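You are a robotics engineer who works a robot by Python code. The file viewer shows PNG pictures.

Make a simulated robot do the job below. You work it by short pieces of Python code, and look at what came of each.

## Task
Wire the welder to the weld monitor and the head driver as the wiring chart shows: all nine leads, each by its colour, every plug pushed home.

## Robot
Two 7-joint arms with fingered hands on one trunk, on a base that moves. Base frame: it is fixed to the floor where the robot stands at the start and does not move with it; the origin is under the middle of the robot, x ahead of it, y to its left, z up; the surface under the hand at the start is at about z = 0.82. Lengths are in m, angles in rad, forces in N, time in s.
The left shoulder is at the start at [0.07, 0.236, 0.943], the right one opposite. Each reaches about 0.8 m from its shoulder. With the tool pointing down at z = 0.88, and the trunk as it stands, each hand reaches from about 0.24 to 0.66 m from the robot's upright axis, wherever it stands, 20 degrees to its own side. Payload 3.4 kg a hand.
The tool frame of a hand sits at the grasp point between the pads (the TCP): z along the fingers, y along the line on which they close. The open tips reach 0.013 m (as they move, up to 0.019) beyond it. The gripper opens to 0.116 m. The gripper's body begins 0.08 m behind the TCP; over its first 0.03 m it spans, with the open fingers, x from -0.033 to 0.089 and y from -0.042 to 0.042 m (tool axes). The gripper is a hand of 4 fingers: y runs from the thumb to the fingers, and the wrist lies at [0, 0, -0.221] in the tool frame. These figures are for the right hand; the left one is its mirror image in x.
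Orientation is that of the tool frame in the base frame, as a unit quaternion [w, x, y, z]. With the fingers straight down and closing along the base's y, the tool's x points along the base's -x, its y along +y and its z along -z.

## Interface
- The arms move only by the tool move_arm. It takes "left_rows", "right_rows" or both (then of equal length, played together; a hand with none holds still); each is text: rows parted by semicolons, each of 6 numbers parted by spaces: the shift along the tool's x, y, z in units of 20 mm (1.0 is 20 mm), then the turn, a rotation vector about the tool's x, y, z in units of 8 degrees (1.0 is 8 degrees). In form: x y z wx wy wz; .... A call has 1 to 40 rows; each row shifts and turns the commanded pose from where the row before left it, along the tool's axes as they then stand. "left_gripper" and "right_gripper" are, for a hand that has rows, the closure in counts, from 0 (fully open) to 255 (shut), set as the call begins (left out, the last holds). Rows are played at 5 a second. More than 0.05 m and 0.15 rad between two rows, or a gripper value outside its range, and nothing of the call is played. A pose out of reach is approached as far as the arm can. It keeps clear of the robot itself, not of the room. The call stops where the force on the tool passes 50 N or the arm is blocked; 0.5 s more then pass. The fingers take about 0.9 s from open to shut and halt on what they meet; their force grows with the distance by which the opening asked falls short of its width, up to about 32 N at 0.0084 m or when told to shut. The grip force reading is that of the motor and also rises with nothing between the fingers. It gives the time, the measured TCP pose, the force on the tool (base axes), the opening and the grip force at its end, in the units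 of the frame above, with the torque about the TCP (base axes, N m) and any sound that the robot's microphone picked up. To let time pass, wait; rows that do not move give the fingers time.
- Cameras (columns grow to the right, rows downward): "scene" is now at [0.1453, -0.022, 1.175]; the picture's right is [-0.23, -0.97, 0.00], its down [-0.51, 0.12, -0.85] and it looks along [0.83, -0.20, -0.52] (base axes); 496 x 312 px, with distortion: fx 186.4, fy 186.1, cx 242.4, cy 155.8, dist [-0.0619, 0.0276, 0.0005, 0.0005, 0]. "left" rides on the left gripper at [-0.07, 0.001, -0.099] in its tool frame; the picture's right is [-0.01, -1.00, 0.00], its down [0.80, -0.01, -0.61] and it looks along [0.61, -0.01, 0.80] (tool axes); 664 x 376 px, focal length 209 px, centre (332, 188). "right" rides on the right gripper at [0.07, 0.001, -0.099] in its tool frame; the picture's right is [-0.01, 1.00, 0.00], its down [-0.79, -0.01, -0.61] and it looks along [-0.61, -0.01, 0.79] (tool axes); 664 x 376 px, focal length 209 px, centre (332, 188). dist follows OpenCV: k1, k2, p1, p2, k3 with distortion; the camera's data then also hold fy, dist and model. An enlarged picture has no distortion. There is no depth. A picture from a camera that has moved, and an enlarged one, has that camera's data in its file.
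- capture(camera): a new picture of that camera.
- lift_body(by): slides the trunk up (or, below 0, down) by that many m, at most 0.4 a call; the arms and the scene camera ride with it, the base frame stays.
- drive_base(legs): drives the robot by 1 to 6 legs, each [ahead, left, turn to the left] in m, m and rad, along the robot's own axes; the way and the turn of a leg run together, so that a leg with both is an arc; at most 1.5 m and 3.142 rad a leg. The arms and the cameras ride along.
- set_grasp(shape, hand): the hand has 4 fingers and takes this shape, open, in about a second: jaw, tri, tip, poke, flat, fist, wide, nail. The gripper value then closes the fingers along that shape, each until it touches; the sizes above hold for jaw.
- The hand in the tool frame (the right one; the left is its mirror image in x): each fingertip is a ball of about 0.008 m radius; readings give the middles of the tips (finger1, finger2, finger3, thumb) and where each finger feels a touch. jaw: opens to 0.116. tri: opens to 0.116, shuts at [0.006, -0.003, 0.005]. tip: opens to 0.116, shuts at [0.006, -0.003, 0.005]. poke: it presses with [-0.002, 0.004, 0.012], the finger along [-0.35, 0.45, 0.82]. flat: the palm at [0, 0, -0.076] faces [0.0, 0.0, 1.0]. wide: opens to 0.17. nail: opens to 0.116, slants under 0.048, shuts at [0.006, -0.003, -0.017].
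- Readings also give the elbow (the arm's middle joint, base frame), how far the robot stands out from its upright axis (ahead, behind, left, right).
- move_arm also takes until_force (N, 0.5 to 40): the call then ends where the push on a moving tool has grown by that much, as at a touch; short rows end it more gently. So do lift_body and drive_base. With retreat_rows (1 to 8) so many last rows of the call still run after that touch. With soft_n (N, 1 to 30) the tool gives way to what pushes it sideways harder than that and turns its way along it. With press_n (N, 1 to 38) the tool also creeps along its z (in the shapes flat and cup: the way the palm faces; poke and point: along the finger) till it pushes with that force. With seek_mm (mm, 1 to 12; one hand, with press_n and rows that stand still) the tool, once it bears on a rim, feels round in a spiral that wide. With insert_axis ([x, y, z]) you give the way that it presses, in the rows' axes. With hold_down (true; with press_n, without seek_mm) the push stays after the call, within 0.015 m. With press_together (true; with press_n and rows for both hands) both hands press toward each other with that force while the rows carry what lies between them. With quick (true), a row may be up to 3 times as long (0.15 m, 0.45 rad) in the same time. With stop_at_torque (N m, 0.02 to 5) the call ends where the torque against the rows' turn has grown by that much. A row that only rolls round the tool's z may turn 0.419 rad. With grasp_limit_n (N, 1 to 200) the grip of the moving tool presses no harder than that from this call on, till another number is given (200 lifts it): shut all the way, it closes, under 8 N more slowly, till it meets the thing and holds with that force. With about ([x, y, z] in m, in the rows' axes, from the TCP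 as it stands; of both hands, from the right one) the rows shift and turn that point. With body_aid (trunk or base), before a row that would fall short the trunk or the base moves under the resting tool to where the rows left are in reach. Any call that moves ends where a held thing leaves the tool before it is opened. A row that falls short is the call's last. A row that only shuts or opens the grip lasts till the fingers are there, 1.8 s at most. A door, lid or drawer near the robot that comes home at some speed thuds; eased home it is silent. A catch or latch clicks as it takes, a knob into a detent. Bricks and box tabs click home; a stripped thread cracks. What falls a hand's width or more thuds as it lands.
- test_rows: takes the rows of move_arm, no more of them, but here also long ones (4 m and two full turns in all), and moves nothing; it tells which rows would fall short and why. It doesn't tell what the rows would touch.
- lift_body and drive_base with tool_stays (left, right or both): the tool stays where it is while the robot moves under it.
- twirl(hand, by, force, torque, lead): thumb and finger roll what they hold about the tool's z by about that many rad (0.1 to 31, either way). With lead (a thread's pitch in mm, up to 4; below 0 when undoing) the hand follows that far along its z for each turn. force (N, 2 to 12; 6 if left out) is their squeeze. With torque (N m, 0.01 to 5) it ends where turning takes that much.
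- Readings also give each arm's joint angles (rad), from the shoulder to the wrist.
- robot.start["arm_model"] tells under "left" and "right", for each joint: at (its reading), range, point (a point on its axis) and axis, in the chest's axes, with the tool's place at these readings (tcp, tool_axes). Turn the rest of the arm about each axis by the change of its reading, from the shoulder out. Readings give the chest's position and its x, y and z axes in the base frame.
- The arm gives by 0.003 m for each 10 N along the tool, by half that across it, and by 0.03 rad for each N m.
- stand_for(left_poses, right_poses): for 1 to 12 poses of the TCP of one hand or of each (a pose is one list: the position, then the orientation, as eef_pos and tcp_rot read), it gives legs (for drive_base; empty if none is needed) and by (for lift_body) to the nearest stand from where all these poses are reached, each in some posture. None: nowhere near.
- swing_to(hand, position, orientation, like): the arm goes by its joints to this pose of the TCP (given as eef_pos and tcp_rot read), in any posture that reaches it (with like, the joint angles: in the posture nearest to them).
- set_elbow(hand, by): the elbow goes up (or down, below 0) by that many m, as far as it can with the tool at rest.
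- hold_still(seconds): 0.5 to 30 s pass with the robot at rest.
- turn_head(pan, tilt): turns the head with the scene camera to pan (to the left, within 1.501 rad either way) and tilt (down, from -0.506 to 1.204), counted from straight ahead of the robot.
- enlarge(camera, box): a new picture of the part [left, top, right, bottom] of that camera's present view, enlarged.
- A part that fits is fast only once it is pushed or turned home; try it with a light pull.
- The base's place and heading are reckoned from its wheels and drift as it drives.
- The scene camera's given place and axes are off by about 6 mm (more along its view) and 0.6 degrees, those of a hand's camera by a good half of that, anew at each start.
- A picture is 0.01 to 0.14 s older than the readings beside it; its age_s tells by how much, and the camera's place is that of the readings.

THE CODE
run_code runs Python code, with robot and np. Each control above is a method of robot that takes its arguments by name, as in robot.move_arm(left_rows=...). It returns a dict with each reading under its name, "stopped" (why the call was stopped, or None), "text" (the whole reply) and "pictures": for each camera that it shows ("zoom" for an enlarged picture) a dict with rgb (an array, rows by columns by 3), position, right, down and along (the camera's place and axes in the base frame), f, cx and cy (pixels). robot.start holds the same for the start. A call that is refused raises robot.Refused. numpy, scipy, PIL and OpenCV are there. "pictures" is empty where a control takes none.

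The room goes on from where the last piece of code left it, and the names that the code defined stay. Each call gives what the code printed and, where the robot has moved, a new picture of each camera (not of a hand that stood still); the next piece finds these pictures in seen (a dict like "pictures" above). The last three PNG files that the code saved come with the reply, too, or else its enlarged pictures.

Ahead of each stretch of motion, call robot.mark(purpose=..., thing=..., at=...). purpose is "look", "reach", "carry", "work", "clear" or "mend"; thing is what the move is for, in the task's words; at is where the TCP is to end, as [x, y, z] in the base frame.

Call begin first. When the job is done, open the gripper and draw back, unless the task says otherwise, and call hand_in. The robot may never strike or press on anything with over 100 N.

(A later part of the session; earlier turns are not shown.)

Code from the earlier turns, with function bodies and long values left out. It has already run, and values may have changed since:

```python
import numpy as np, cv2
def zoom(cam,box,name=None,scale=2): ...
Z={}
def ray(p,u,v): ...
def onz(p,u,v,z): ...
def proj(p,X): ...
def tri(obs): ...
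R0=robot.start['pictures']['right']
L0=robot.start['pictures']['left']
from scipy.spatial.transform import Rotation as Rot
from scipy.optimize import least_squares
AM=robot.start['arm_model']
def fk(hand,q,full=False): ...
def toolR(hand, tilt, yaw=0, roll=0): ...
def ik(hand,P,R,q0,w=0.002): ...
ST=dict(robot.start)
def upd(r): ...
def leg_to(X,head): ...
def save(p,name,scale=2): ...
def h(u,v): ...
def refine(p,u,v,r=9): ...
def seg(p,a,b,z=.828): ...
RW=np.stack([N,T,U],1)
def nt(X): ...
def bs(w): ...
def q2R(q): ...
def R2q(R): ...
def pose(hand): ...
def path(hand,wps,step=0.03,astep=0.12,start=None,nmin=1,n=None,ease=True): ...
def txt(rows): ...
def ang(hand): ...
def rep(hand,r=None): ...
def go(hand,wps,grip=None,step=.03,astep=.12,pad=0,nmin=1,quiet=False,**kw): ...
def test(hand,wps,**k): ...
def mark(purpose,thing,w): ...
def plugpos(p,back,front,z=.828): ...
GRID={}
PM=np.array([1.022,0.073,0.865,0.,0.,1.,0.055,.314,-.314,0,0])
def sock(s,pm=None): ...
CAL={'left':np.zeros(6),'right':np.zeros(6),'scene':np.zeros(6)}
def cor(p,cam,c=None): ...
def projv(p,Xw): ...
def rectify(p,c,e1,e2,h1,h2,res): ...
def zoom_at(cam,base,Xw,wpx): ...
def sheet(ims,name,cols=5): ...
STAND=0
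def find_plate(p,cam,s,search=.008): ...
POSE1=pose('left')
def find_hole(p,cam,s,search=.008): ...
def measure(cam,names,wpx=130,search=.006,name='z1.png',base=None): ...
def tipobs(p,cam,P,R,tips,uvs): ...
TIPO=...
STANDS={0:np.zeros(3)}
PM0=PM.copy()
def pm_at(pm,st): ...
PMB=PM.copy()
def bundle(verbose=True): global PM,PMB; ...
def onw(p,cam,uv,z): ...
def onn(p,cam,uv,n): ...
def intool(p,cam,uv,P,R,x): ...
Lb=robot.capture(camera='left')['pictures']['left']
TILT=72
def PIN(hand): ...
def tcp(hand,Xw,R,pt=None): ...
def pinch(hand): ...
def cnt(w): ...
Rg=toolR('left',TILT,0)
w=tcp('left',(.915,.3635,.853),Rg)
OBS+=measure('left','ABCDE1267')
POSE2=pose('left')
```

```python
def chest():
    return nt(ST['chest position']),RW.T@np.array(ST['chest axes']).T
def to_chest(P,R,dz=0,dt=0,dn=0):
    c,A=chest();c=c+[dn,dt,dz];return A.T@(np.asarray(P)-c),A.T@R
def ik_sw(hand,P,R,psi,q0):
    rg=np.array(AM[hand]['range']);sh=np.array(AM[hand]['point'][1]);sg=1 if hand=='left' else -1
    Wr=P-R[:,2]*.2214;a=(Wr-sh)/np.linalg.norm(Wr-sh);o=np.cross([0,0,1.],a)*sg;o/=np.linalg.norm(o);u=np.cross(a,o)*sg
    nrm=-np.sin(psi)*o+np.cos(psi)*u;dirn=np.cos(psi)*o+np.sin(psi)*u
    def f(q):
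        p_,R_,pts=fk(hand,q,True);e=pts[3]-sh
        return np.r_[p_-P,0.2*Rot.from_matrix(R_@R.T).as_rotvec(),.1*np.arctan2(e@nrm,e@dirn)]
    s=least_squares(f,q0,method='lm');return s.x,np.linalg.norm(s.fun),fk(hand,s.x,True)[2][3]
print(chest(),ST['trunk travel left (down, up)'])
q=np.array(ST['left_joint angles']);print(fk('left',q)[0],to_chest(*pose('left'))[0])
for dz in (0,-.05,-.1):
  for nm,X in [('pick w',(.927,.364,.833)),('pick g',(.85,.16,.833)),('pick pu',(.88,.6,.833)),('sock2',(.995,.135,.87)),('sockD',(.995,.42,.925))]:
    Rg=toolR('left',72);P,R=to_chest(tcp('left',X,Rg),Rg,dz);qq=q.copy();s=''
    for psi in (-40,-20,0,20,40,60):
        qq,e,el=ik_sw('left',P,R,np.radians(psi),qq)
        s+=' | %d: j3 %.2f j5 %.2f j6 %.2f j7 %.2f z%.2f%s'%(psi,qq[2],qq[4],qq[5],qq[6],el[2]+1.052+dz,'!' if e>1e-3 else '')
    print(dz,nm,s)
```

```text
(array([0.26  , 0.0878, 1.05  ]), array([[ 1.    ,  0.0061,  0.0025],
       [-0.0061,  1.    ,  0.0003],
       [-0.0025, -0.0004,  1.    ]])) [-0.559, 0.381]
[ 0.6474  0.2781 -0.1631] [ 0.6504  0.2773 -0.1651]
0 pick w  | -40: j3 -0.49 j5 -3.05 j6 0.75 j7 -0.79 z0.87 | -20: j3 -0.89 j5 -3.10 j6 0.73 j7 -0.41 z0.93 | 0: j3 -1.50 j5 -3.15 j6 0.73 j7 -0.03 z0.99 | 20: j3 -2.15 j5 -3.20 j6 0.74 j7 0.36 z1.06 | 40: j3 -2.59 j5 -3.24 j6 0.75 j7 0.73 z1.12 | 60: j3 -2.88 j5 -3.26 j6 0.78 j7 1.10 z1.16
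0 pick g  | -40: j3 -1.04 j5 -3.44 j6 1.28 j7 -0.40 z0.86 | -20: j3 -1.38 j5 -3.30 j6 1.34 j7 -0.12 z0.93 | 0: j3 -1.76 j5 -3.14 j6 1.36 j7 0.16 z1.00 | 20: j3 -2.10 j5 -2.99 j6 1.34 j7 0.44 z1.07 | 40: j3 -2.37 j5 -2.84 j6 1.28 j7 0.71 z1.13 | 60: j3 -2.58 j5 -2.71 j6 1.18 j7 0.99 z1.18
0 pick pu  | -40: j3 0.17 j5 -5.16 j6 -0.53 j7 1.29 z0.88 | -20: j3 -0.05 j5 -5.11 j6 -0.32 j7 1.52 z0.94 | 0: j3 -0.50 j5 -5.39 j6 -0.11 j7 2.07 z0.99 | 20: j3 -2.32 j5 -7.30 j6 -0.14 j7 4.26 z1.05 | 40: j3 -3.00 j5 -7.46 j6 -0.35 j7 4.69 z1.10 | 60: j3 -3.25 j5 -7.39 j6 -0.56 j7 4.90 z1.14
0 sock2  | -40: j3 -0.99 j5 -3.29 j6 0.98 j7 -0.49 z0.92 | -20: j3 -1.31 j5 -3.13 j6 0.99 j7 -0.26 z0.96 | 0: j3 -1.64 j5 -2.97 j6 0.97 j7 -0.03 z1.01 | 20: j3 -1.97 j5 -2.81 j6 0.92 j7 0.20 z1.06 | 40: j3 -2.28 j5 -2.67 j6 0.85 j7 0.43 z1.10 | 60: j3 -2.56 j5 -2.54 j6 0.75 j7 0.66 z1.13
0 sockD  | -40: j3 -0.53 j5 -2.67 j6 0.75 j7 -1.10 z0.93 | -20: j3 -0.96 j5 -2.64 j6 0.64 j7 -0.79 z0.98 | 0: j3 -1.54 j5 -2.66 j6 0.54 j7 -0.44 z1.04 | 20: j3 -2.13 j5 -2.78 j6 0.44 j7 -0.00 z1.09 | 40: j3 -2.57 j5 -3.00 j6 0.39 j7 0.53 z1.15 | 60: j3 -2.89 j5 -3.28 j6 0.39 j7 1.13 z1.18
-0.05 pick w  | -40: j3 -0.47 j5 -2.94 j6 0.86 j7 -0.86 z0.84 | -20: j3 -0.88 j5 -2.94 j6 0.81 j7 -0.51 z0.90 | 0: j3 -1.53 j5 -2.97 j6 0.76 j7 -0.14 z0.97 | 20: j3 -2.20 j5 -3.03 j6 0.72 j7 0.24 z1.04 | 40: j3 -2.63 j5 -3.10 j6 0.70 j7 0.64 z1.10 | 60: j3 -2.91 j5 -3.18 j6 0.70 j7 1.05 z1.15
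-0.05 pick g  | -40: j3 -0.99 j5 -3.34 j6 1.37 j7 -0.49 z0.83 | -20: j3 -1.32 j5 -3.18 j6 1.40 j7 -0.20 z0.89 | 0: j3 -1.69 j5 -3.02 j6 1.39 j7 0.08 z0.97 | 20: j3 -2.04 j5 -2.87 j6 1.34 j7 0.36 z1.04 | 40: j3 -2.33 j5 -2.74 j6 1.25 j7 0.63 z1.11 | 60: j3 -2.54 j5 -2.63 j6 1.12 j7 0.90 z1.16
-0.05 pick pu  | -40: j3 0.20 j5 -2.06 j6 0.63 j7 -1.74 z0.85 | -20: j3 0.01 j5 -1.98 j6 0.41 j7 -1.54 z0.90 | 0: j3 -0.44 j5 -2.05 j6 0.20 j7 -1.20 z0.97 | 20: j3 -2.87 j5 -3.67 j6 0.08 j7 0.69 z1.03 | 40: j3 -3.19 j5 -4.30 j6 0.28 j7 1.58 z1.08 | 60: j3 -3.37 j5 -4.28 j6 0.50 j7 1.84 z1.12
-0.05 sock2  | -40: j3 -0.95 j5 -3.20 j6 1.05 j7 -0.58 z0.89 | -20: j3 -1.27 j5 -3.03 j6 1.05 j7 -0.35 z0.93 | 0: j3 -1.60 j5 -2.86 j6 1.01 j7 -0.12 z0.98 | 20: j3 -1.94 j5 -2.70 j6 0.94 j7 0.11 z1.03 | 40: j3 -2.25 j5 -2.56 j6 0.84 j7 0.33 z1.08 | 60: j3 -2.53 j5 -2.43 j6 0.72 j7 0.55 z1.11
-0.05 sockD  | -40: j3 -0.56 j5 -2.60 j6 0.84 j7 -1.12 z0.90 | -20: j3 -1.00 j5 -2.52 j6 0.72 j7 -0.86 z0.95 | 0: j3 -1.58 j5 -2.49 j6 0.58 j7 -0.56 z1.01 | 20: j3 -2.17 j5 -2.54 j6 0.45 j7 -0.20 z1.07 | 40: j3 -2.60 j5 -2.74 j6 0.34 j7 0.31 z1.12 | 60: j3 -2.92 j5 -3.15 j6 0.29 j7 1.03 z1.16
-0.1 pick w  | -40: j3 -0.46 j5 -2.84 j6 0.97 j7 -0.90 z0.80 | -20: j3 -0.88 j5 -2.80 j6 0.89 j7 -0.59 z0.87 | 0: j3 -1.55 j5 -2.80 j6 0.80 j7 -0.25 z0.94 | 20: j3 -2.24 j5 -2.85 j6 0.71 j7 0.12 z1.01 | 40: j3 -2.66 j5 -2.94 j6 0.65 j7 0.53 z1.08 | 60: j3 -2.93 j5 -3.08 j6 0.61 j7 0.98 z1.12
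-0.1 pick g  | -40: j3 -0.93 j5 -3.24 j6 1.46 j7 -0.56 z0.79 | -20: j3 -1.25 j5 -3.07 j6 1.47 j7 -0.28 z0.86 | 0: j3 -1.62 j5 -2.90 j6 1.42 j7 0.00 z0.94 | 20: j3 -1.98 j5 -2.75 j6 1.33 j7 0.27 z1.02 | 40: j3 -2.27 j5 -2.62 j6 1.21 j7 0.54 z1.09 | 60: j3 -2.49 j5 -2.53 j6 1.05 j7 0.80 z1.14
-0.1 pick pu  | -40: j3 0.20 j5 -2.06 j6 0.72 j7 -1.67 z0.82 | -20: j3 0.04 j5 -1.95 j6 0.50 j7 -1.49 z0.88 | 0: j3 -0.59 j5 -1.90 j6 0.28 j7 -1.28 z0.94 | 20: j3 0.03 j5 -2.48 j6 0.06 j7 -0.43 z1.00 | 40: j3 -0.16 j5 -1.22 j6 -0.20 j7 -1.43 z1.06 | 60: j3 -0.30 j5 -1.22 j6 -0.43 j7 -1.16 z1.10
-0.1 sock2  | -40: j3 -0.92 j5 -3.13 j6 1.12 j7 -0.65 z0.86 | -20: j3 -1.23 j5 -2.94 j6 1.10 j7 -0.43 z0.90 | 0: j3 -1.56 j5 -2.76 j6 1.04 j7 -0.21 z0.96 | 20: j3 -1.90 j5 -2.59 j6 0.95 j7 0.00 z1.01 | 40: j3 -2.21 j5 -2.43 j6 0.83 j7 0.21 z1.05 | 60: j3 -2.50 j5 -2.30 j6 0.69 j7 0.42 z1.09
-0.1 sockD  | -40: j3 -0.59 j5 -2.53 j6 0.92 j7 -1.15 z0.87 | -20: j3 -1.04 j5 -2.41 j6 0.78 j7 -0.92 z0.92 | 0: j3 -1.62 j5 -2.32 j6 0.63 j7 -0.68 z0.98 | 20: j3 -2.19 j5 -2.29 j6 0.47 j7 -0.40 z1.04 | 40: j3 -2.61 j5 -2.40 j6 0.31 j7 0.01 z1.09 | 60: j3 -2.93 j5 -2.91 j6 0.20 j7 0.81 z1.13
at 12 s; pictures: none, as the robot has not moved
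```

```python
def wrap(a): return (a+np.pi)%(2*np.pi)-np.pi
def manifold(hand,P,R,psis=range(-20,61,5)):
    rg=np.array(AM[hand]['range']);out=[]
    qq=np.array([1.43,.9,-1.6,1.6,-2.9,.8,0.])
    order=[p for p in psis if p>=0]+[None]+[p for p in psis if p<0][::-1]
    for psi in order:
        if psi is None: qq=q0.copy();continue
        qq,e,el=ik_sw(hand,P,R,np.radians(psi),qq)
        if psi==0: q0=qq.copy()
        if e>1e-3: continue
        a=wrap(qq.copy());b=a.copy();b[4]=wrap(a[4]+np.pi);b[5]=-a[5];b[6]=wrap(a[6]+np.pi)
        if a[5]<0: a,b=b,a
        out.append((psi,el,a,b))
    return sorted(out,key=lambda o:o[0])
def marg(hand,q): rg=np.array(AM[hand]['range']);return np.minimum(q-rg[:,0],rg[:,1]-q).min()
Rg=toolR('left',72)
for cz in (.88,.92,.96,1.0,1.05,1.1):
  print('chest',cz)
  for n_,z_ in ((.84,.833),(.93,.833),(.93,.89),(.995,.87),(.995,.925)):
    s='  n%.2f z%.3f'%(n_,z_)
    for y in (-.05,.05,.15,.25,.35,.45):
        P=tcp('left',(n_-.26,y,z_-cz),Rg);M=[m for m in manifold('left',P,Rg,range(-20,51,10)) if m[1][2]+cz>.925]
        if not M: s+=' |      none      ';continue
        A=max(M,key=lambda m:marg('left',m[2]) if m[2][4]<0 else -1);B=max(M,key=lambda m:marg('left',m[3]) if m[3][6]<0 else -1)
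        s+=' | A%5.2f@%3d B%5.2f@%3d'%(marg('left',A[2]) if A[2][4]<0 else -1,A[0],marg('left',B[3]) if B[3][6]<0 else -1,B[0])
    print(s)
```

```text
chest 0.88
  n0.84 z0.833 | A 0.46@ 40 B 0.30@ 50 | A 0.43@ 40 B 0.30@ 50 | A 0.31@ 30 B 0.17@ 40 | A 0.25@ 10 B-0.09@ 30 | A-0.34@ 10 B-0.46@ 50 | A 0.57@ 10 B 0.34@ 40
  n0.93 z0.833 | A 0.43@ 30 B 0.13@ 50 | A 0.39@ 40 B 0.23@ 50 | A 0.33@ 30 B 0.15@ 40 | A 0.29@ 20 B-0.02@ 30 | A 0.41@ 10 B-0.10@ 30 | A 0.28@ 10 B-0.44@ 40
  n0.93 z0.890 | A 0.44@ 20 B-0.02@ 50 | A 0.53@ 30 B 0.06@ 50 | A 0.46@ 20 B 0.09@ 50 | A 0.48@ 10 B-0.05@ 40 | A 0.42@ 10 B-0.41@ 50 | A 0.63@  0 B-0.58@ 50
  n0.99 z0.870 | A 0.32@ 10 B-1.00@ 10 | A 0.53@ 30 B-0.04@ 50 | A 0.45@ 20 B 0.03@ 50 | A 0.50@ 20 B-0.07@ 50 | A 0.63@ 10 B-0.23@ 50 | A 0.56@ 10 B-1.00@ 10
  n0.99 z0.925 | A 0.27@ 10 B-1.00@-10 | A 0.60@ 30 B-1.00@  0 | A 0.61@ 20 B-1.00@  0 | A 0.65@ 10 B-1.00@  0 | A 0.81@  0 B-1.00@  0 | A 0.80@  0 B-1.00@  0
chest 0.92
  n0.84 z0.833 | A 0.43@ 40 B 0.36@ 50 | A 0.35@ 40 B 0.34@ 40 | A 0.18@ 30 B 0.21@ 30 | A 0.09@ 10 B-0.00@ 20 | A-0.31@ 10 B-0.46@ 50 | A 0.42@ 10 B 0.40@ 40
  n0.93 z0.833 | A 0.37@ 30 B 0.23@ 50 | A 0.35@ 40 B 0.22@ 40 | A 0.20@ 30 B 0.19@ 40 | A 0.14@ 10 B 0.10@ 30 | A 0.23@ 10 B-0.08@ 30 | A 0.39@ 10 B-0.24@ 30
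  n0.93 z0.890 | A 0.43@ 30 B 0.09@ 50 | A 0.43@ 30 B 0.18@ 50 | A 0.38@ 30 B 0.10@ 40 | A 0.35@ 20 B-0.02@ 40 | A 0.49@  0 B-0.27@ 40 | A 0.75@  0 B-0.45@ 40
  n0.99 z0.870 | A 0.32@ 20 B-0.07@ 50 | A 0.43@ 30 B 0.09@ 50 | A 0.38@ 30 B 0.09@ 50 | A 0.35@ 20 B 0.05@ 40 | A 0.51@ 10 B-0.06@ 40 | A 0.93@  0 B-0.31@ 50
  n0.99 z0.925 | A 0.31@ 10 B-1.00@-20 | A 0.57@ 30 B-0.09@ 50 | A 0.49@ 20 B-0.03@ 50 | A 0.52@ 10 B-0.06@ 50 | A 0.69@  0 B-1.00@-10 | A 1.02@-10 B-1.00@-10
chest 0.96
  n0.84 z0.833 | A 0.40@ 40 B 0.37@ 40 | A 0.26@ 40 B 0.33@ 40 | A 0.08@ 40 B 0.26@ 30 | A-0.06@  0 B 0.09@ 20 | A 0.05@  0 B-0.43@ 20 | A 0.35@  0 B 0.50@ 30
  n0.93 z0.833 | A 0.34@ 40 B 0.27@ 50 | A 0.26@ 40 B 0.30@ 40 | A 0.11@ 40 B 0.20@ 30 | A 0.01@  0 B 0.16@ 30 | A 0.13@  0 B-0.04@ 30 | A 0.49@  0 B-0.17@ 30
  n0.93 z0.890 | A 0.40@ 30 B 0.19@ 50 | A 0.37@ 40 B 0.23@ 50 | A 0.25@ 30 B 0.20@ 40 | A 0.20@ 10 B 0.05@ 30 | A 0.36@-10 B-0.09@ 30 | A 0.72@  0 B-0.26@ 30
  n0.99 z0.870 | A 0.31@ 20 B 0.04@ 50 | A 0.35@ 40 B 0.20@ 50 | A 0.25@ 30 B 0.16@ 40 | A 0.21@ 20 B 0.09@ 40 | A 0.37@-10 B-0.04@ 40 | A 0.88@  0 B-0.10@ 40
  n0.99 z0.925 | A 0.31@ 20 B-0.11@ 50 | A 0.47@ 30 B 0.04@ 50 | A 0.42@ 30 B 0.10@ 50 | A 0.41@ 20 B-0.02@ 40 | A 0.58@ 10 B-0.09@ 40 | A 0.94@-10 B-0.32@ 50
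chest 1.0
  n0.84 z0.833 | A 0.33@ 40 B 0.36@ 40 | A 0.17@ 50 B 0.37@ 30 | A-0.03@ 40 B 0.23@ 30 | A-0.20@-10 B 0.17@ 20 | A-0.04@-10 B-0.10@ 10 | A-0.13@ 10 B 0.60@ 30
  n0.93 z0.833 | A 0.31@ 40 B 0.29@ 40 | A 0.17@ 40 B 0.28@ 40 | A 0.02@ 50 B 0.28@ 30 | A-0.12@-10 B 0.18@ 30 | A 0.04@-10 B 0.09@ 20 | A 0.44@-10 B 0.11@ 20
  n0.93 z0.890 | A 0.35@ 40 B 0.28@ 50 | A 0.30@ 40 B 0.27@ 40 | A 0.16@ 40 B 0.18@ 40 | A 0.06@ 10 B 0.16@ 30 | A 0.23@-10 B-0.06@ 30 | A 0.62@-20 B-0.20@ 30
  n0.99 z0.870 | A 0.27@ 30 B 0.13@ 50 | A 0.30@ 40 B 0.19@ 40 | A 0.16@ 40 B 0.22@ 40 | A 0.07@ 10 B 0.12@ 30 | A 0.25@-10 B 0.13@ 30 | A 0.76@  0 B 0.17@ 30
  n0.99 z0.925 | A 0.32@ 20 B 0.00@ 50 | A 0.37@ 30 B 0.16@ 50 | A 0.30@ 30 B 0.11@ 40 | A 0.26@ 20 B 0.09@ 40 | A 0.42@  0 B-0.05@ 40 | A 0.92@  0 B-0.11@ 40
chest 1.05
  n0.84 z0.833 | A 0.25@ 40 B 0.38@ 30 | A 0.11@ 50 B 0.34@ 30 | A-0.11@ 50 B 0.29@ 20 | A-1.00@-10 B 0.25@ 20 | A-0.25@-10 B 0.03@ 10 | A-0.48@-10 B-0.41@ 50
  n0.93 z0.833 | A 0.24@ 40 B 0.28@ 30 | A 0.11@ 50 B 0.34@ 30 | A-0.08@ 50 B 0.31@ 30 | A-0.27@-20 B 0.21@ 20 | A-0.07@-20 B 0.24@ 20 | A 0.42@-20 B 0.43@ 20
  n0.93 z0.890 | A 0.32@ 40 B 0.28@ 40 | A 0.19@ 40 B 0.29@ 40 | A 0.02@ 40 B 0.26@ 30 | A-0.10@-10 B 0.18@ 30 | A 0.11@-20 B 0.07@ 20 | A 0.52@-20 B 0.06@ 20
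  n0.99 z0.870 | A 0.24@ 30 B 0.15@ 40 | A 0.19@ 40 B 0.28@ 40 | A 0.05@ 50 B 0.22@ 30 | A-0.09@-10 B 0.26@ 30 | A 0.13@-20 B 0.25@ 30 | A 0.69@-20 B 0.26@ 30
  n0.99 z0.925 | A 0.27@ 30 B 0.12@ 50 | A 0.32@ 40 B 0.18@ 40 | A 0.18@ 40 B 0.22@ 40 | A 0.09@ 10 B 0.11@ 30 | A 0.28@-20 B 0.11@ 30 | A 0.77@  0 B 0.16@ 30
chest 1.1
  n0.84 z0.833 | A 0.18@ 40 B 0.37@ 20 | A 0.06@ 50 B 0.38@ 20 | A-0.19@ 50 B 0.36@ 20 | A-1.00@-20 B 0.32@ 20 | A-1.00@-20 B 0.33@ 20 | A 0.21@-20 B 0.53@ 20
  n0.93 z0.833 | A 0.17@ 40 B 0.28@ 30 | A 0.06@ 50 B 0.34@ 30 | A-0.16@ 50 B 0.30@ 20 | A-1.00@-20 B 0.31@ 20 | A-0.25@-20 B 0.38@ 20 | A 0.33@-20 B 0.64@ 20
  n0.93 z0.890 | A 0.25@ 40 B 0.27@ 40 | A 0.12@ 50 B 0.33@ 30 | A-0.06@ 50 B 0.31@ 30 | A-0.25@-20 B 0.21@ 30 | A-0.05@-20 B 0.22@ 20 | A 0.43@-20 B 0.39@ 20
  n0.99 z0.870 | A 0.18@ 30 B 0.15@ 30 | A 0.11@ 50 B 0.27@ 30 | A-0.06@ 50 B 0.32@ 30 | A-0.24@-20 B 0.33@ 30 | A-0.02@-20 B 0.32@ 30 | A 0.70@-20 B 0.63@ 20
  n0.99 z0.925 | A 0.24@ 30 B 0.14@ 50 | A 0.20@ 40 B 0.28@ 40 | A 0.05@ 50 B 0.21@ 30 | A-0.08@  0 B 0.24@ 30 | A 0.15@-20 B 0.24@ 30 | A 0.69@-20 B 0.25@ 30
at 12 s; pictures: none, as the robot has not moved
```

```python
for t_ in (.04,.14,.2):
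    Rg=toolR('left',72)
    test('left',[((.9,.36,.92),toolR('left',58)),((.9,t_,.92),toolR('left',58)),(tcp('left',(.93,t_,.833),Rg),Rg)])
r=test('left',[(tcp('left',(.927,.364,.833),Rg),Rg)],step=.01,astep=.03);print(r['text'])
print(r.keys())
for cz in (1.05,1.1,1.15):
  for nm,X in [('pick w',(.927,.364,.833)),('sock2',(.995,.135,.87)),('D',(.995,.42,.925)),('purple',(.88,.61,.833))]:
    P=tcp('left',np.array(X)-[.26,.088,cz],Rg)
    print(cz,nm,[(m[0],round(m[1][2]+cz,2),round(marg('left',m[3]),2)) for m in manifold('left',P,Rg,range(-40,51,10))])
```

```text
16 rows: every row is in reach
left fingertips at the last pose, as now bent (base frame): [[0.911, -0.234, 0.869], [0.9, -0.23, 0.833], [0.888, -0.268, 0.833], [0.9, -0.272, 0.869]]
13 rows: every row is in reach
left fingertips at the last pose, as now bent (base frame): [[0.943, -0.139, 0.87], [0.932, -0.135, 0.833], [0.919, -0.173, 0.833], [0.931, -0.177, 0.869]]
11 rows: every row is in reach
left fingertips at the last pose, as now bent (base frame): [[0.962, -0.082, 0.87], [0.951, -0.078, 0.833], [0.938, -0.116, 0.833], [0.95, -0.12, 0.869]]
5 rows: left hand would fall short: row 1, 2, 3, 4 (row 1: joint 5 at its end (1 is at the shoulder); short by 0.003 m and 0.017 rad; another posture of the arm reaches the last pose; with body_aid the robot looks for a place from which the rows are in reach)
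left fingertips at the last pose, as now bent (base frame): [[1.01, 0.075, 0.87], [0.999, 0.078, 0.834], [0.987, 0.04, 0.834], [0.999, 0.036, 0.869]]
left hand would fall short: row 1, 2, 3, 4 (row 1: joint 5 at its end (1 is at the shoulder); short by 0.003 m and 0.017 rad; another posture of the arm reaches the last pose; with body_aid the robot looks for a place from which the rows are in reach)
left fingertips at the last pose, as now bent (base frame): [[1.01, 0.075, 0.87], [0.999, 0.078, 0.834], [0.987, 0.04, 0.834], [0.999, 0.036, 0.869]]
dict_keys(['stopped', 'text', 'left hand would fall short', 'left fingertips at the last pose, as now bent (base frame)', 'pictures'])
1.05 pick w [(-40, np.float64(0.87), np.float64(0.65)), (-30, np.float64(0.9), np.float64(0.46)), (-20, np.float64(0.93), np.float64(0.27)), (-10, np.float64(0.96), np.float64(0.08)), (0, np.float64(0.99), np.float64(-0.11)), (10, np.float64(1.03), np.float64(0.02)), (20, np.float64(1.06), np.float64(0.22)), (30, np.float64(1.09), np.float64(0.18)), (40, np.float64(1.12), np.float64(-0.01)), (50, np.float64(1.14), np.float64(-0.17))]
1.05 sock2 [(-40, np.float64(0.92), np.float64(0.35)), (-30, np.float64(0.94), np.float64(0.24)), (-20, np.float64(0.96), np.float64(0.12)), (-10, np.float64(0.98), np.float64(0.01)), (0, np.float64(1.01), np.float64(-0.11)), (10, np.float64(1.03), np.float64(-0.05)), (20, np.float64(1.06), np.float64(0.06)), (30, np.float64(1.08), np.float64(0.17)), (40, np.float64(1.1), np.float64(0.29)), (50, np.float64(1.12), np.float64(0.14))]
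1.05 D [(-40, np.float64(0.92), np.float64(0.96)), (-30, np.float64(0.95), np.float64(0.81)), (-20, np.float64(0.98), np.float64(0.65)), (-10, np.float64(1.0), np.float64(0.48)), (0, np.float64(1.03), np.float64(0.3)), (10, np.float64(1.06), np.float64(0.09)), (20, np.float64(1.09), np.float64(-0.13)), (30, np.float64(1.12), np.float64(0.11)), (40, np.float64(1.14), np.float64(0.0)), (50, np.float64(1.16), np.float64(-0.17))]
1.05 purple [(-40, np.float64(0.88), np.float64(1.03)), (-30, np.float64(0.91), np.float64(1.03)), (-20, np.float64(0.93), np.float64(1.03)), (-10, np.float64(0.96), np.float64(1.03)), (0, np.float64(0.99), np.float64(1.03)), (10, np.float64(1.02), np.float64(0.19)), (20, np.float64(1.05), np.float64(0.32)), (30, np.float64(1.07), np.float64(-0.17)), (40, np.float64(1.1), np.float64(-0.4)), (50, np.float64(1.12), np.float64(-0.55))]
1.1 pick w [(-40, np.float64(0.91), np.float64(0.57)), (-30, np.float64(0.93), np.float64(0.36)), (-20, np.float64(0.96), np.float64(0.16)), (-10, np.float64(0.99), np.float64(-0.04)), (0, np.float64(1.02), np.float64(-0.05)), (10, np.float64(1.05), np.float64(0.14)), (20, np.float64(1.08), np.float64(0.32)), (30, np.float64(1.11), np.float64(0.24)), (40, np.float64(1.13), np.float64(0.04)), (50, np.float64(1.15), np.float64(-0.13))]
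1.1 sock2 [(-40, np.float64(0.95), np.float64(0.25)), (-30, np.float64(0.97), np.float64(0.14)), (-20, np.float64(0.99), np.float64(0.02)), (-10, np.float64(1.01), np.float64(-0.09)), (0, np.float64(1.03), np.float64(-0.08)), (10, np.float64(1.06), np.float64(0.04)), (20, np.float64(1.08), np.float64(0.15)), (30, np.float64(1.1), np.float64(0.26)), (40, np.float64(1.12), np.float64(0.25)), (50, np.float64(1.13), np.float64(0.11))]
1.1 D [(-40, np.float64(0.96), np.float64(0.92)), (-30, np.float64(0.98), np.float64(0.75)), (-20, np.float64(1.0), np.float64(0.57)), (-10, np.float64(1.03), np.float64(0.37)), (0, np.float64(1.06), np.float64(0.16)), (10, np.float64(1.09), np.float64(-0.07)), (20, np.float64(1.12), np.float64(0.04)), (30, np.float64(1.14), np.float64(0.25)), (40, np.float64(1.16), np.float64(0.05)), (50, np.float64(1.18), np.float64(-0.13))]
1.1 purple [(-40, np.float64(0.92), np.float64(1.13)), (-30, np.float64(0.94), np.float64(1.13)), (-20, np.float64(0.97), np.float64(1.13)), (-10, np.float64(0.99), np.float64(1.13)), (0, np.float64(1.02), np.float64(1.13)), (10, np.float64(1.04), np.float64(1.13)), (20, np.float64(1.07), np.float64(0.8)), (30, np.float64(1.09), np.float64(0.23)), (40, np.float64(1.11), np.float64(-0.12)), (50, np.float64(1.13), np.float64(-0.34))]
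1.15 pick w [(-40, np.float64(0.95), np.float64(0.44)), (-30, np.float64(0.97), np.float64(0.22)), (-20, np.float64(0.99), np.float64(0.01)), (-10, np.float64(1.02), np.float64(-0.09)), (0, np.float64(1.05), np.float64(0.09)), (10, np.float64(1.07), np.float64(0.26)), (20, np.float64(1.1), np.float64(0.43)), (30, np.float64(1.12), np.float64(0.3)), (40, np.float64(1.15), np.float64(0.1)), (50, np.float64(1.16), np.float64(-0.07))]
1.15 sock2 [(-40, np.float64(0.99), np.float64(0.12)), (-30, np.float64(1.01), np.float64(0.02)), (-20, np.float64(1.02), np.float64(-0.09)), (-10, np.float64(1.04), np.float64(-0.08)), (0, np.float64(1.06), np.float64(0.02)), (10, np.float64(1.08), np.float64(0.13)), (20, np.float64(1.1), np.float64(0.24)), (30, np.float64(1.11), np.float64(0.35)), (40, np.float64(1.13), np.float64(0.22)), (50, np.float64(1.14), np.float64(0.07))]
1.15 D [(-40, np.float64(0.99), np.float64(0.88)), (-30, np.float64(1.01), np.float64(0.68)), (-20, np.float64(1.04), np.float64(0.46)), (-10, np.float64(1.06), np.float64(0.23)), (0, np.float64(1.09), np.float64(-0.01)), (10, np.float64(1.11), np.float64(-0.03)), (20, np.float64(1.14), np.float64(0.22)), (30, np.float64(1.16), np.float64(0.31)), (40, np.float64(1.18), np.float64(0.1)), (50, np.float64(1.2), np.float64(-0.08))]
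1.15 purple [(-40, np.float64(0.96), np.float64(1.17)), (-30, np.float64(0.98), np.float64(1.2)), (-20, np.float64(1.0), np.float64(0.96)), (-10, np.float64(1.02), np.float64(0.34)), (0, np.float64(1.04), np.float64(0.45)), (10, np.float64(1.07), np.float64(0.99)), (20, np.float64(1.09), np.float64(1.03)), (30, np.float64(1.11), np.float64(0.57)), (40, np.float64(1.13), np.float64(0.2)), (50, np.float64(1.14), np.float64(-0.08))]
at 12 s; pictures: scene
```

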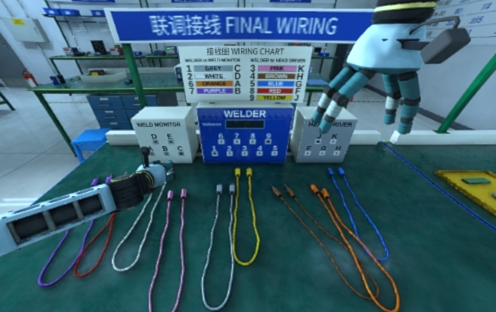

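```python
import time
Rg=toolR('left',72)
mark('reach','white lead, first plug',tcp('left',(.927,.3635,.833),Rg))
r=upd(robot.lift_body(by=-0.15,tool_stays='left'));rep('left',r);print(ST['left_joint angles'],chest()[0])
rr=test('left',[(tcp('left',(.918,.3635,.848),Rg),Rg),(tcp('left',(.927,.3635,.832),Rg),Rg)],step=.01,astep=.04)
if not r['stopped'] and 'every row' in rr['text']:
    r=go('left',[(tcp('left',(.918,.3635,.848),Rg),Rg)],step=.01,astep=.04)
    print(pinch('left'),ST['left_joint angles'])
    OBS+=measure('left','ABCDE126')
    Z['Lf3']=zoom('left',[250,130,414,240],'z2.png');POSE3=pose('left')
```

```text
left P [0.9121 0.3623 0.8846] tilt/yaw/roll [66.29  0.23 -0.01] F [ 0.5 -0.   0.3] w 0.0244 gf 0.0 elb [0.47 0.56 0.92] t 15.2
[1.723, 1.112, -1.524, 1.887, -2.374, 0.962, -0.532] [0.2601 0.0864 0.9023]
6 rows: every row is in reach
left fingertips at the last pose, as now bent (base frame): [[1.01, 0.073, 0.868], [0.999, 0.076, 0.832], [0.986, 0.038, 0.832], [0.998, 0.034, 0.868]]
left P [0.918  0.3631 0.8677] tilt/yaw/roll [72.37 -0.01 -0.01] F [-0.6  0.  -0.3] w 0.0244 gf 0.1 elb [0.47 0.56 0.91] t 16.3
["left joints allow a turn about the tool's z of: [3.142, -4.189]"]
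[0.917  0.3631 0.8481] [1.632, 1.136, -1.534, 1.916, -2.604, 0.867, -0.384]
A[ 1.8 -0.1] a0.99 q0.84 | B[1.  0.1] a1.01 q0.84 | C[0.5 0.4] a1.01 q0.93 | D[1.6 6. ] a1.74 q-1.68 BAD | E[-6.  -5.7] a1.71 q-0.01 BAD | 1[-0.8  0.9] a1.01 q0.96 | 2[-0.5  1.2] a1.00 q0.91 | 6[-1.2  1.4] a0.97 q0.28 BAD |
at 16 s; pictures: scene, right, left, z1.png, z2.png
```

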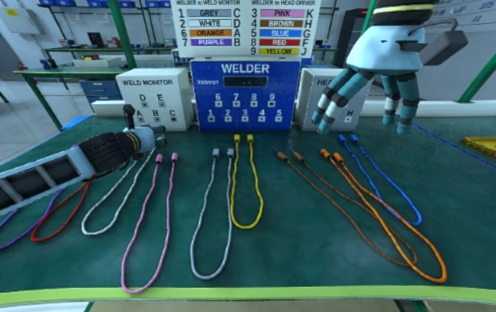

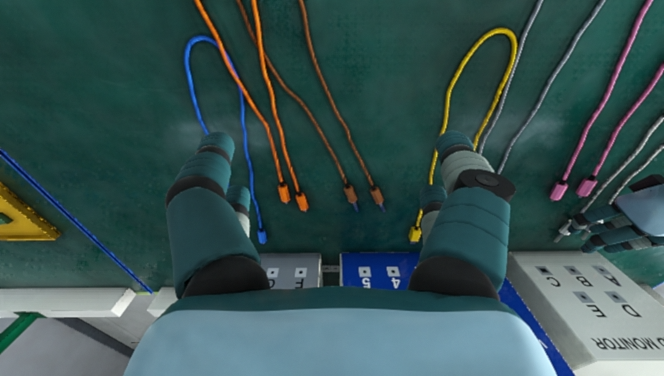

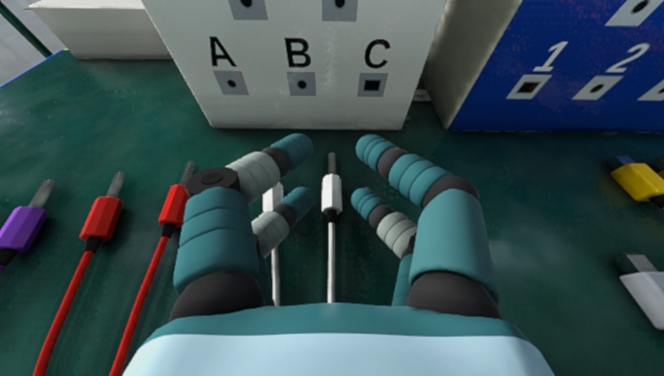

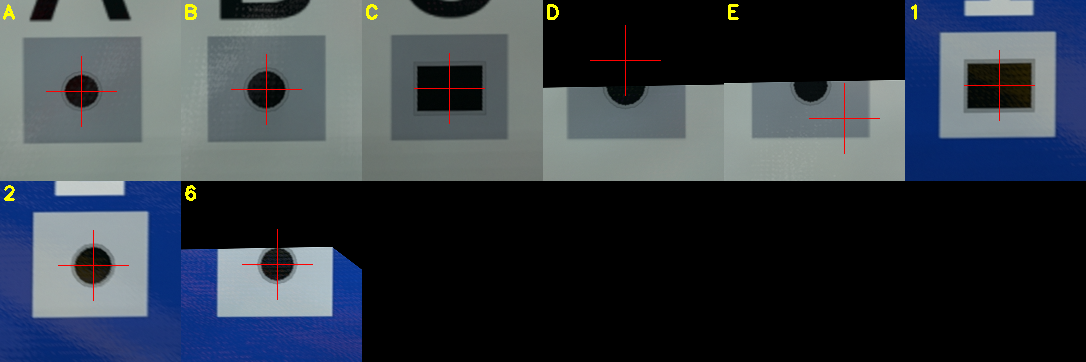

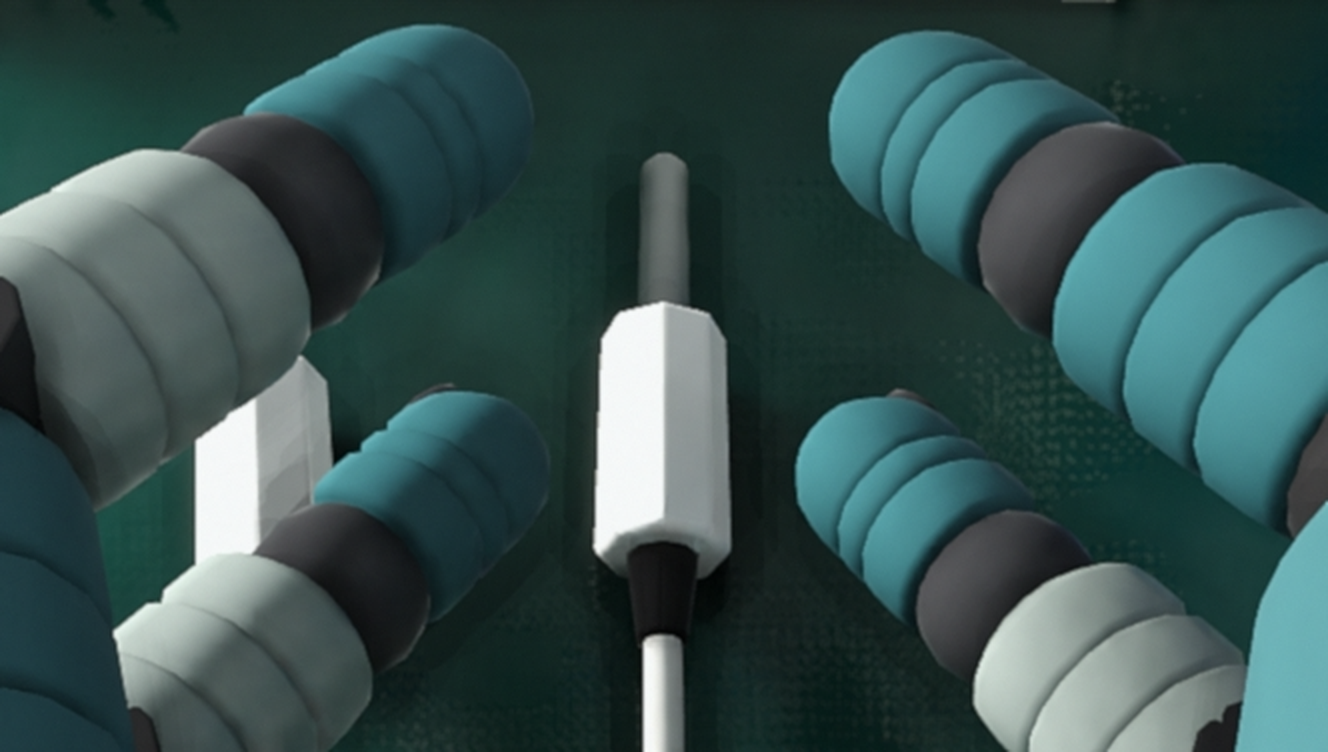

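```python
def moved(p,g):
    # g: shift (bench axes) and turn (bench axes, about the camera) of a view
    q=dict(p);Rm=Rot.from_rotvec(RW@g[3:]).as_matrix();q['position']=np.array(p['position'])+RW@g[:3]
    for k in('right','down','along'): q[k]=Rm@p[k]
    return q
SG=np.array([.0006,.0006,.0006,.003,.003,.003])
GE={}
def gkey(o): return (o['cam'],round(o['clock'],1))
def bundle(verbose=True):
    global PM,PMB
    from scipy.sparse import lil_matrix
    ks=[k for k in STANDS if k!=0];groups=sorted({gkey(o) for o in OBS});gi={g:i for i,g in enumerate(groups)};n0=29+3*len(ks)
    G={}
    for g in groups:
        oo=[o for o in OBS if gkey(o)==g]
        G[g]=(oo[0]['p'],oo[0]['stand'],[o['s'] for o in oo],np.array([[(o['uv'][0]-o['p']['cx'])/o['p']['f'],(o['uv'][1]-o['p']['cy'])/o['p']['f']] for o in oo]))
    def socks(names,pm):
        v=np.array([[{'w':0,'m':pm[9],'d':pm[10]}[GRID[s][0]],GRID[s][1]*pm[5]+{'w':0,'m':pm[7],'d':pm[8]}[GRID[s][0]],GRID[s][2]*pm[6]] for s in names])
        return pm[:3]+Rot.from_euler('zx',[pm[3],pm[4]],degrees=True).apply(v)
    def unpack(x):
        c={'left':x[11:17],'right':x[17:23],'scene':x[23:29]};st={0:np.zeros(3)}
        for i,k in enumerate(ks): st[k]=x[29+3*i:32+3*i]
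        return x[:11],c,st,x[n0:].reshape(-1,6)
    def f(x,det=False):
        pm,c,st,ge=unpack(x);r=[];D={}
        for g in groups:
            p0,sd_,names,xy=G[g];p=moved(cor(p0,g[0],c[g[0]]),ge[gi[g]]);p.update(f=1,cx=0,cy=0)
            X=socks(names,pm_at(pm,st[sd_]));d=np.linalg.norm(X@RW.T-p['position'],axis=1)[:,None]
            e=(projv(p,X)-xy)*d;D[g]=e*1000;r+=list((e/(.00004+.0004*d)).ravel())
        te=[]
        for o in TIPO:
            p=cor(o['p'],o['cam'],c[o['cam']]);e=(projv(p,o['X'])-o['uv'])/p['f']*.125;r+=list(e/.0006);te.append(e*1000)
        if det: return D,np.array(te)
        r+=list((pm-PM0)/np.array([.05,.05,.02,2,.05,.001,.003,.01,.01,.0003,.0003]))
        for k in c: r+=list(c[k]/(np.array([.004,.004,.006,.007,.007,.007])*(1 if k=='scene' else .55)))
        for k in ks: r+=list(st[k]/np.array([.02,.02,2]))
        return np.r_[r,(ge/SG).ravel()]
    x0=np.r_[PMB,CAL['left'],CAL['right'],CAL['scene'],np.concatenate([STANDS[k] for k in ks]) if ks else [],np.concatenate([GE.get(g,np.zeros(6)) for g in groups])]
    s=least_squares(f,x0,loss='soft_l1',f_scale=2,x_scale='jac',max_nfev=30);pm,c,st,ge=unpack(s.x)
    PMB=pm.copy();CAL.update({k:v.copy() for k,v in c.items()});STANDS.update(st);PM=pm_at(PMB,STANDS[STAND])
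    for g in groups: GE[g]=ge[gi[g]].copy()
    sd=np.sqrt(np.diag(np.linalg.inv(s.jac.T@s.jac)))
    print('PM',PM,'sd',sd[:3])
    if verbose:
        for i,k in enumerate(('left','right','scene')): print(k,(CAL[k][:3]*1000).round(1),np.degrees(CAL[k][3:]).round(2),'sd',(sd[11+6*i:14+6*i]*1000).round(1))
        D,te=f(s.x,True)
        for g in groups[-30:]: print(g,len(D[g]),'max',abs(D[g]).max().round(2),'view err',(GE[g][:3]*1000).round(1),np.degrees(GE[g][3:]).round(2))
        print('tips',te.round(1).tolist())
nomt=lambda hand,w:np.array([[-.019,w/2+.008,.005],[.019,w/2+.008,.005],[.019,-w/2-.008,.005],[-.019,-w/2-.008,.005]])*([1,1,1] if hand=='left' else [-1,1,1])
for t in nomt('left',.0244): print(t,(projv(cor(Z['Lf3'],'left'),POSE3[0]+POSE3[1]@t)+.5)*2-.5)
print(ST['left_fingertips'])
bundle()
for k,g,b,f_ in [('Lf',11.0,(636,400),(640,112)),('Lf2',12.4,(648,517),(653,131)),('Lf3',16.3,(662,556),(665,152))]:
    p=moved(cor(Z[k],'left'),GE[('left',g)])
    print(k,[nt(onz(p,*h(*b),z)) for z in (.830,.834)],[nt(onz(p,*h(*f_),z)) for z in (.830,.834)])
Z['foot']=zoom('left',[240,70,400,160],'z1.png')
```

```text
[-0.019   0.0202  0.005 ] [462.0936 132.342 ]
[0.019  0.0202 0.005 ] [487.6958 477.9259]
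[ 0.019  -0.0202  0.005 ] [892.0551 486.935 ]
[-0.019  -0.0202  0.005 ] [943.97   143.1779]
[[-0.0193, 0.0203, 0.0039], [0.0192, 0.0204, 0.0043], [0.0189, -0.0205, 0.004], [-0.0188, -0.0197, 0.005]]
PM [ 1.0187  0.0762  0.8704 -0.0197  0.0175  0.9997  0.055   0.3149 -0.3149  0.     -0.    ] sd [0.001  0.0007 0.001 ]
left [-1.1 -0.8 -3.1] [-0.15 -0.02 -0.1 ] sd [0.4 0.5 1. ]
right [-0.6  0.3 -6.2] [ 0.08  0.1  -0.07] sd [1.1 1.5 1.6]
scene [-4.1 -3.6 -9.2] [ 0.02  0.09 -0.03] sd [1.7 2.7 1.4]
('left', 11.0) 6 max 0.04 view err [ 0.3  0.7 -0.1] [ 0.07 -0.05  0.05]
('left', 12.4) 8 max 0.07 view err [-1.   0.1  0.6] [-0.1   0.05 -0.01]
('left', 16.3) 5 max 0.04 view err [ 0.6 -0.8 -0.8] [ 0.03  0.09 -0.02]
('right', 7) 17 max 0.11 view err [-0.1 -0.   0.1] [0.02 0.05 0.07]
('scene', 7) 18 max 0.11 view err [-0.   0.1  0.1] [-0.01 -0.   -0.01]
tips [[-0.2, -0.3], [-0.1, 0.5], [0.1, 0.4], [0.0, -0.6]]
Lf [array([0.9206, 0.365 , 0.83  ]), array([0.9195, 0.3648, 0.834 ])] [array([0.9785, 0.365 , 0.83  ]), array([0.9762, 0.3649, 0.834 ])]
Lf2 [array([0.9191, 0.3649, 0.83  ]), array([0.9174, 0.3649, 0.834 ])] [array([0.9792, 0.365 , 0.83  ]), array([0.9759, 0.365 , 0.834 ])]
Lf3 [array([0.9185, 0.365 , 0.83  ]), array([0.9163, 0.3651, 0.834 ])] [array([0.9791, 0.3648, 0.83  ]), array([0.9752, 0.3649, 0.834 ])]
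at 16 s; pictures: z1.png
```

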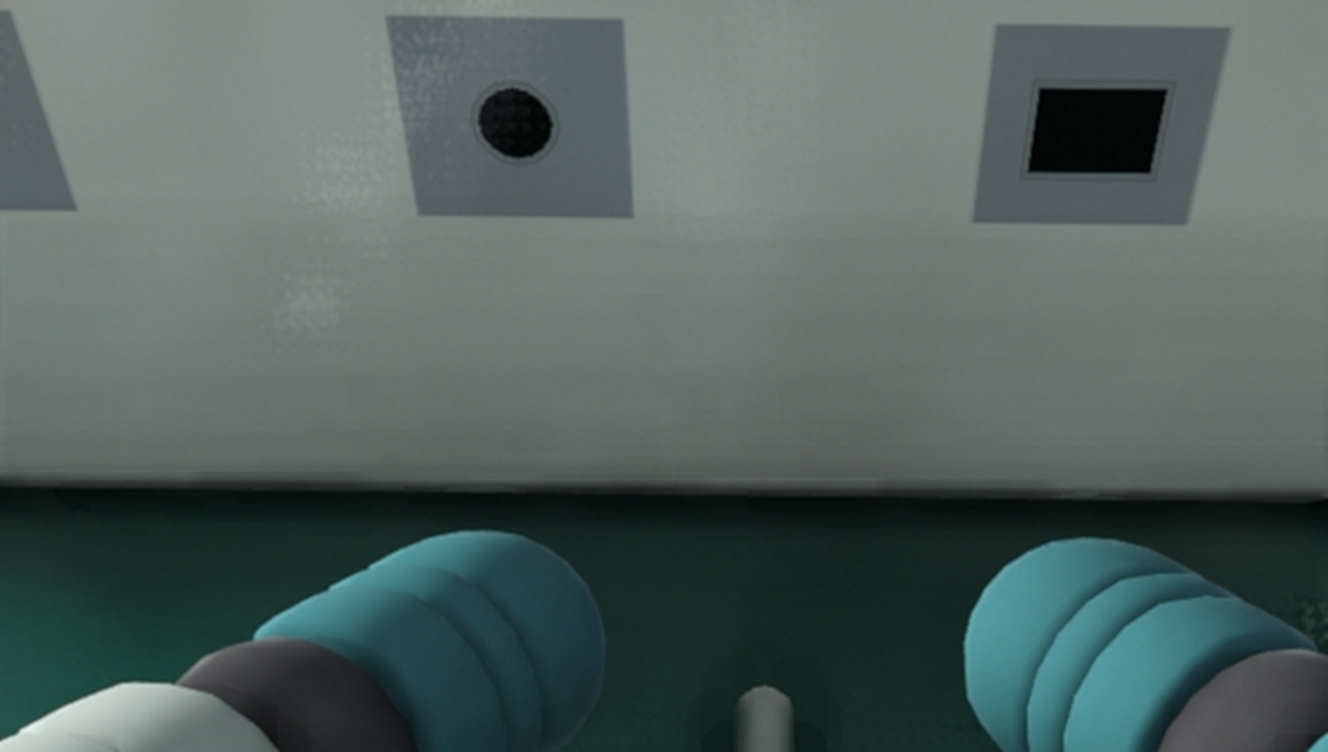

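```python
FIX={'left':None,'right':None}
def rawpose(hand): return nt(ST[hand+'_eef_pos']),RW.T@q2R(ST[hand+'_tcp_rot'])
def camfrm(p):
    A=RW.T@np.stack([p['right'],p['down'],p['along']],1);u,_,vt=np.linalg.svd(A);return nt(p['position']),u@vt
# camera (as reported) in the tool frame
HE={}
def he_add(hand,p,PR): 
    c,A=camfrm(p);P,R=PR;HE.setdefault(hand,[]).append((R.T@(c-P),R.T@A))
he_add('left',Z['Lf'],POSE1);he_add('left',Z['Lf2'],POSE2);he_add('left',Z['Lf3'],POSE3);he_add('left',L0,(nt(robot.start['left_eef_pos']),RW.T@q2R(robot.start['left_tcp_rot'])))
he_add('right',R0,(nt(robot.start['right_eef_pos']),RW.T@q2R(robot.start['right_tcp_rot'])));he_add('right',seen['right'],rawpose('right'))
for k in HE:
    for c,A in HE[k]: print(k,c,Rot.from_matrix(A).as_euler('xyz',degrees=True).round(2))
def he(hand): return np.mean([c for c,A in HE[hand]],0),Rot.from_matrix(np.array([A for c,A in HE[hand]])).mean().as_matrix()
def solve_view(hand,obs,sg=np.array([.001,.001,.001,.002,.002,.002])):
    def f(g):
        r=[]
        for o in obs:
            p=moved(cor(o['p'],hand),g);X=sock(o['s']);d=np.linalg.norm(bs(X)-p['position'])
            r+=list((projv(p,X)-o['uv'])/p['f']*d/(.00004+.0004*d))
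        return np.r_[r,g/sg]
    s=least_squares(f,np.zeros(6),loss='soft_l1',f_scale=2,x_scale=sg);return s.x,abs(s.fun[:-6]).max() if obs else 0
def setfix(hand,p,g):
    c,A=camfrm(moved(p,g));hc,hA=he(hand);R=A@hA.T;FIX[hand]=dict(key=(tuple(ST[hand+'_eef_pos']),tuple(ST[hand+'_tcp_rot'])),P=c-R@hc,R=R,g=g)
def pose(hand):
    F=FIX[hand]
    if F and F['key']==(tuple(ST[hand+'_eef_pos']),tuple(ST[hand+'_tcp_rot'])): return F['P'],F['R']
    return rawpose(hand)
def locate(hand,names,name='z1.png',keep=False,wpx=130,search=.006):
    base=robot.capture(camera=hand)['pictures'][hand];BASE[hand]=base
    obs=measure(hand,names,name=name,base=base,wpx=wpx,search=search);g,res=solve_view(hand,obs);setfix(hand,base,g)
    if keep: OBS.extend(obs)
    print('view err',(g[:3]*1000).round(1),np.degrees(g[3:]).round(2),'res %.1f'%res,'n',len(obs),'pinch',pinch(hand),ang(hand))
    return obs
def true(p,hand): return moved(cor(p,hand),FIX[hand]['g'])
BASE={}
locate('left','ABC12',name=None)
Rg=toolR('left',72)
r=go('left',[(tcp('left',(.924,.3648,.836),Rg),Rg)],step=.005,until_force=4)
if not r['stopped']:
    P,R=pose('left');r=go('left',[(P+[.001,0,-.007],None)],step=.001,until_force=2.0)
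print(r['text']);locate('left','ABC12',name=None)
Z['Lf4']=zoom('left',[250,130,414,240],'z2.png');POSE4=pose('left');G4=FIX['left']['g']
```

```text
left [-0.0694  0.0003 -0.0986] [-37.45  -0.03 -90.42]
left [-0.0705  0.0019 -0.0983] [-37.52   0.08 -90.4 ]
left [-0.0708  0.0028 -0.0995] [-37.38   0.12 -90.64]
left [-0.0699  0.0006 -0.0986] [-37.24  -0.02 -90.47]
right [ 0.0704  0.0033 -0.0987] [-37.43  -0.02  90.5 ]
right [ 0.0695  0.0001 -0.0987] [-37.47  -0.12  90.54]
A[1.1 0.7] a0.97 q0.84 | B[0.9 0.8] a1.00 q0.84 | C[0.8 0.8] a1.00 q0.93 | 1[0.4 0.9] a1.02 q0.95 | 2[0.3 1. ] a1.03 q0.92 | 
view err [ 0.5 -0.8 -1. ] [ 0.03  0.02 -0.02] res 0.1 n 5 pinch [0.917  0.3633 0.8479] [72.36 -0.06 -0.16]
left P [0.9255 0.3635 0.855 ] tilt/yaw/roll [71.73 -0.09  0.37] F [-0.8  0.9 -0.6] w 0.0244 gf 0.1 elb [0.48 0.55 0.91] t 17.5
["left joints allow a turn about the tool's z of: [3.142, -4.189]"]
left P [0.9263 0.3633 0.848 ] tilt/yaw/roll [71.73 -0.09  0.37] F [ 0.1  0.1 -0.1] w 0.0244 gf 0.0 elb [0.48 0.56 0.91] t 19.6
["left joints allow a turn about the tool's z of: [3.142, -4.189]"]
clock: 19.6
left_eef_pos: [0.9933, 0.0576, 0.848]
left_tcp_rot: [0.579, 0.13, 0.8, -0.09]
left_contact_force: [0.1, 0.1, -0.1]
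left_torque: [-0.01, 0.0, 0.0]
left_width: 0.0244
left_finger_force: 0.0
left_shape: tip
left_fingertips: [[-0.0193, 0.0203, 0.0039], [0.0192, 0.0204, 0.0043], [0.0189, -0.0205, 0.004], [-0.0188, -0.0197, 0.005]]
left_joint angles: [1.593, 1.115, -1.545, 1.88, -2.644, 0.84, -0.367]
left_elbow: [0.6259, 0.3799, 0.9073]
right_eef_pos: [0.6159, -0.3157, 1.0121]
right_tcp_rot: [-0.002, 0.16, 0.987, 0.001]
right_contact_force: [0.5, 0.8, 0.2]
right_torque: [0.02, -0.02, -0.03]
right_width: 0.1159
right_finger_force: 0.0
right_shape: tip
right_fingertips: [[0.0189, 0.0662, 0.0047], [-0.0189, 0.0666, 0.005], [-0.0192, -0.0664, 0.0051], [0.0193, -0.0665, 0.0044]]
right_joint angles: [2.482, 0.607, -1.813, 1.344, -0.892, 2.014, 2.37]
right_elbow: [0.3646, -0.4188, 1.0906]
left joints allow a turn about the tool's z of: [3.142, -4.189]
trunk travel left (down, up): [-0.409, 0.531]
robot x, y, heading: [0.2743, 0.001, -0.317]
stands out: [0.69, 0.263, 0.535, 0.441]
chest position: [0.2741, 0.0013, 0.9024]
chest axes: [[0.9486, -0.3165, -0.0027], [0.3165, 0.9486, -0.0004], [0.0027, -0.0004, 1.0]]
head pan, tilt: [0.0, 0.6]
A[-0.4 -0.6] a0.96 q0.90 | B[-0.4 -0.7] a1.00 q0.76 | C[-0.3 -0.7] a1.00 q0.92 | 1[-0.2 -0.8] a1.02 q0.95 | 2[-0.3 -0.9] a1.03 q0.94 | 
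view err [-0.2  0.4  0.7] [-0.05 -0.02  0.01] res 0.3 n 5 pinch [0.9252 0.3644 0.828 ] [71.72 -0.08  0.23]
at 20 s; pictures: scene, left, z2.png
```

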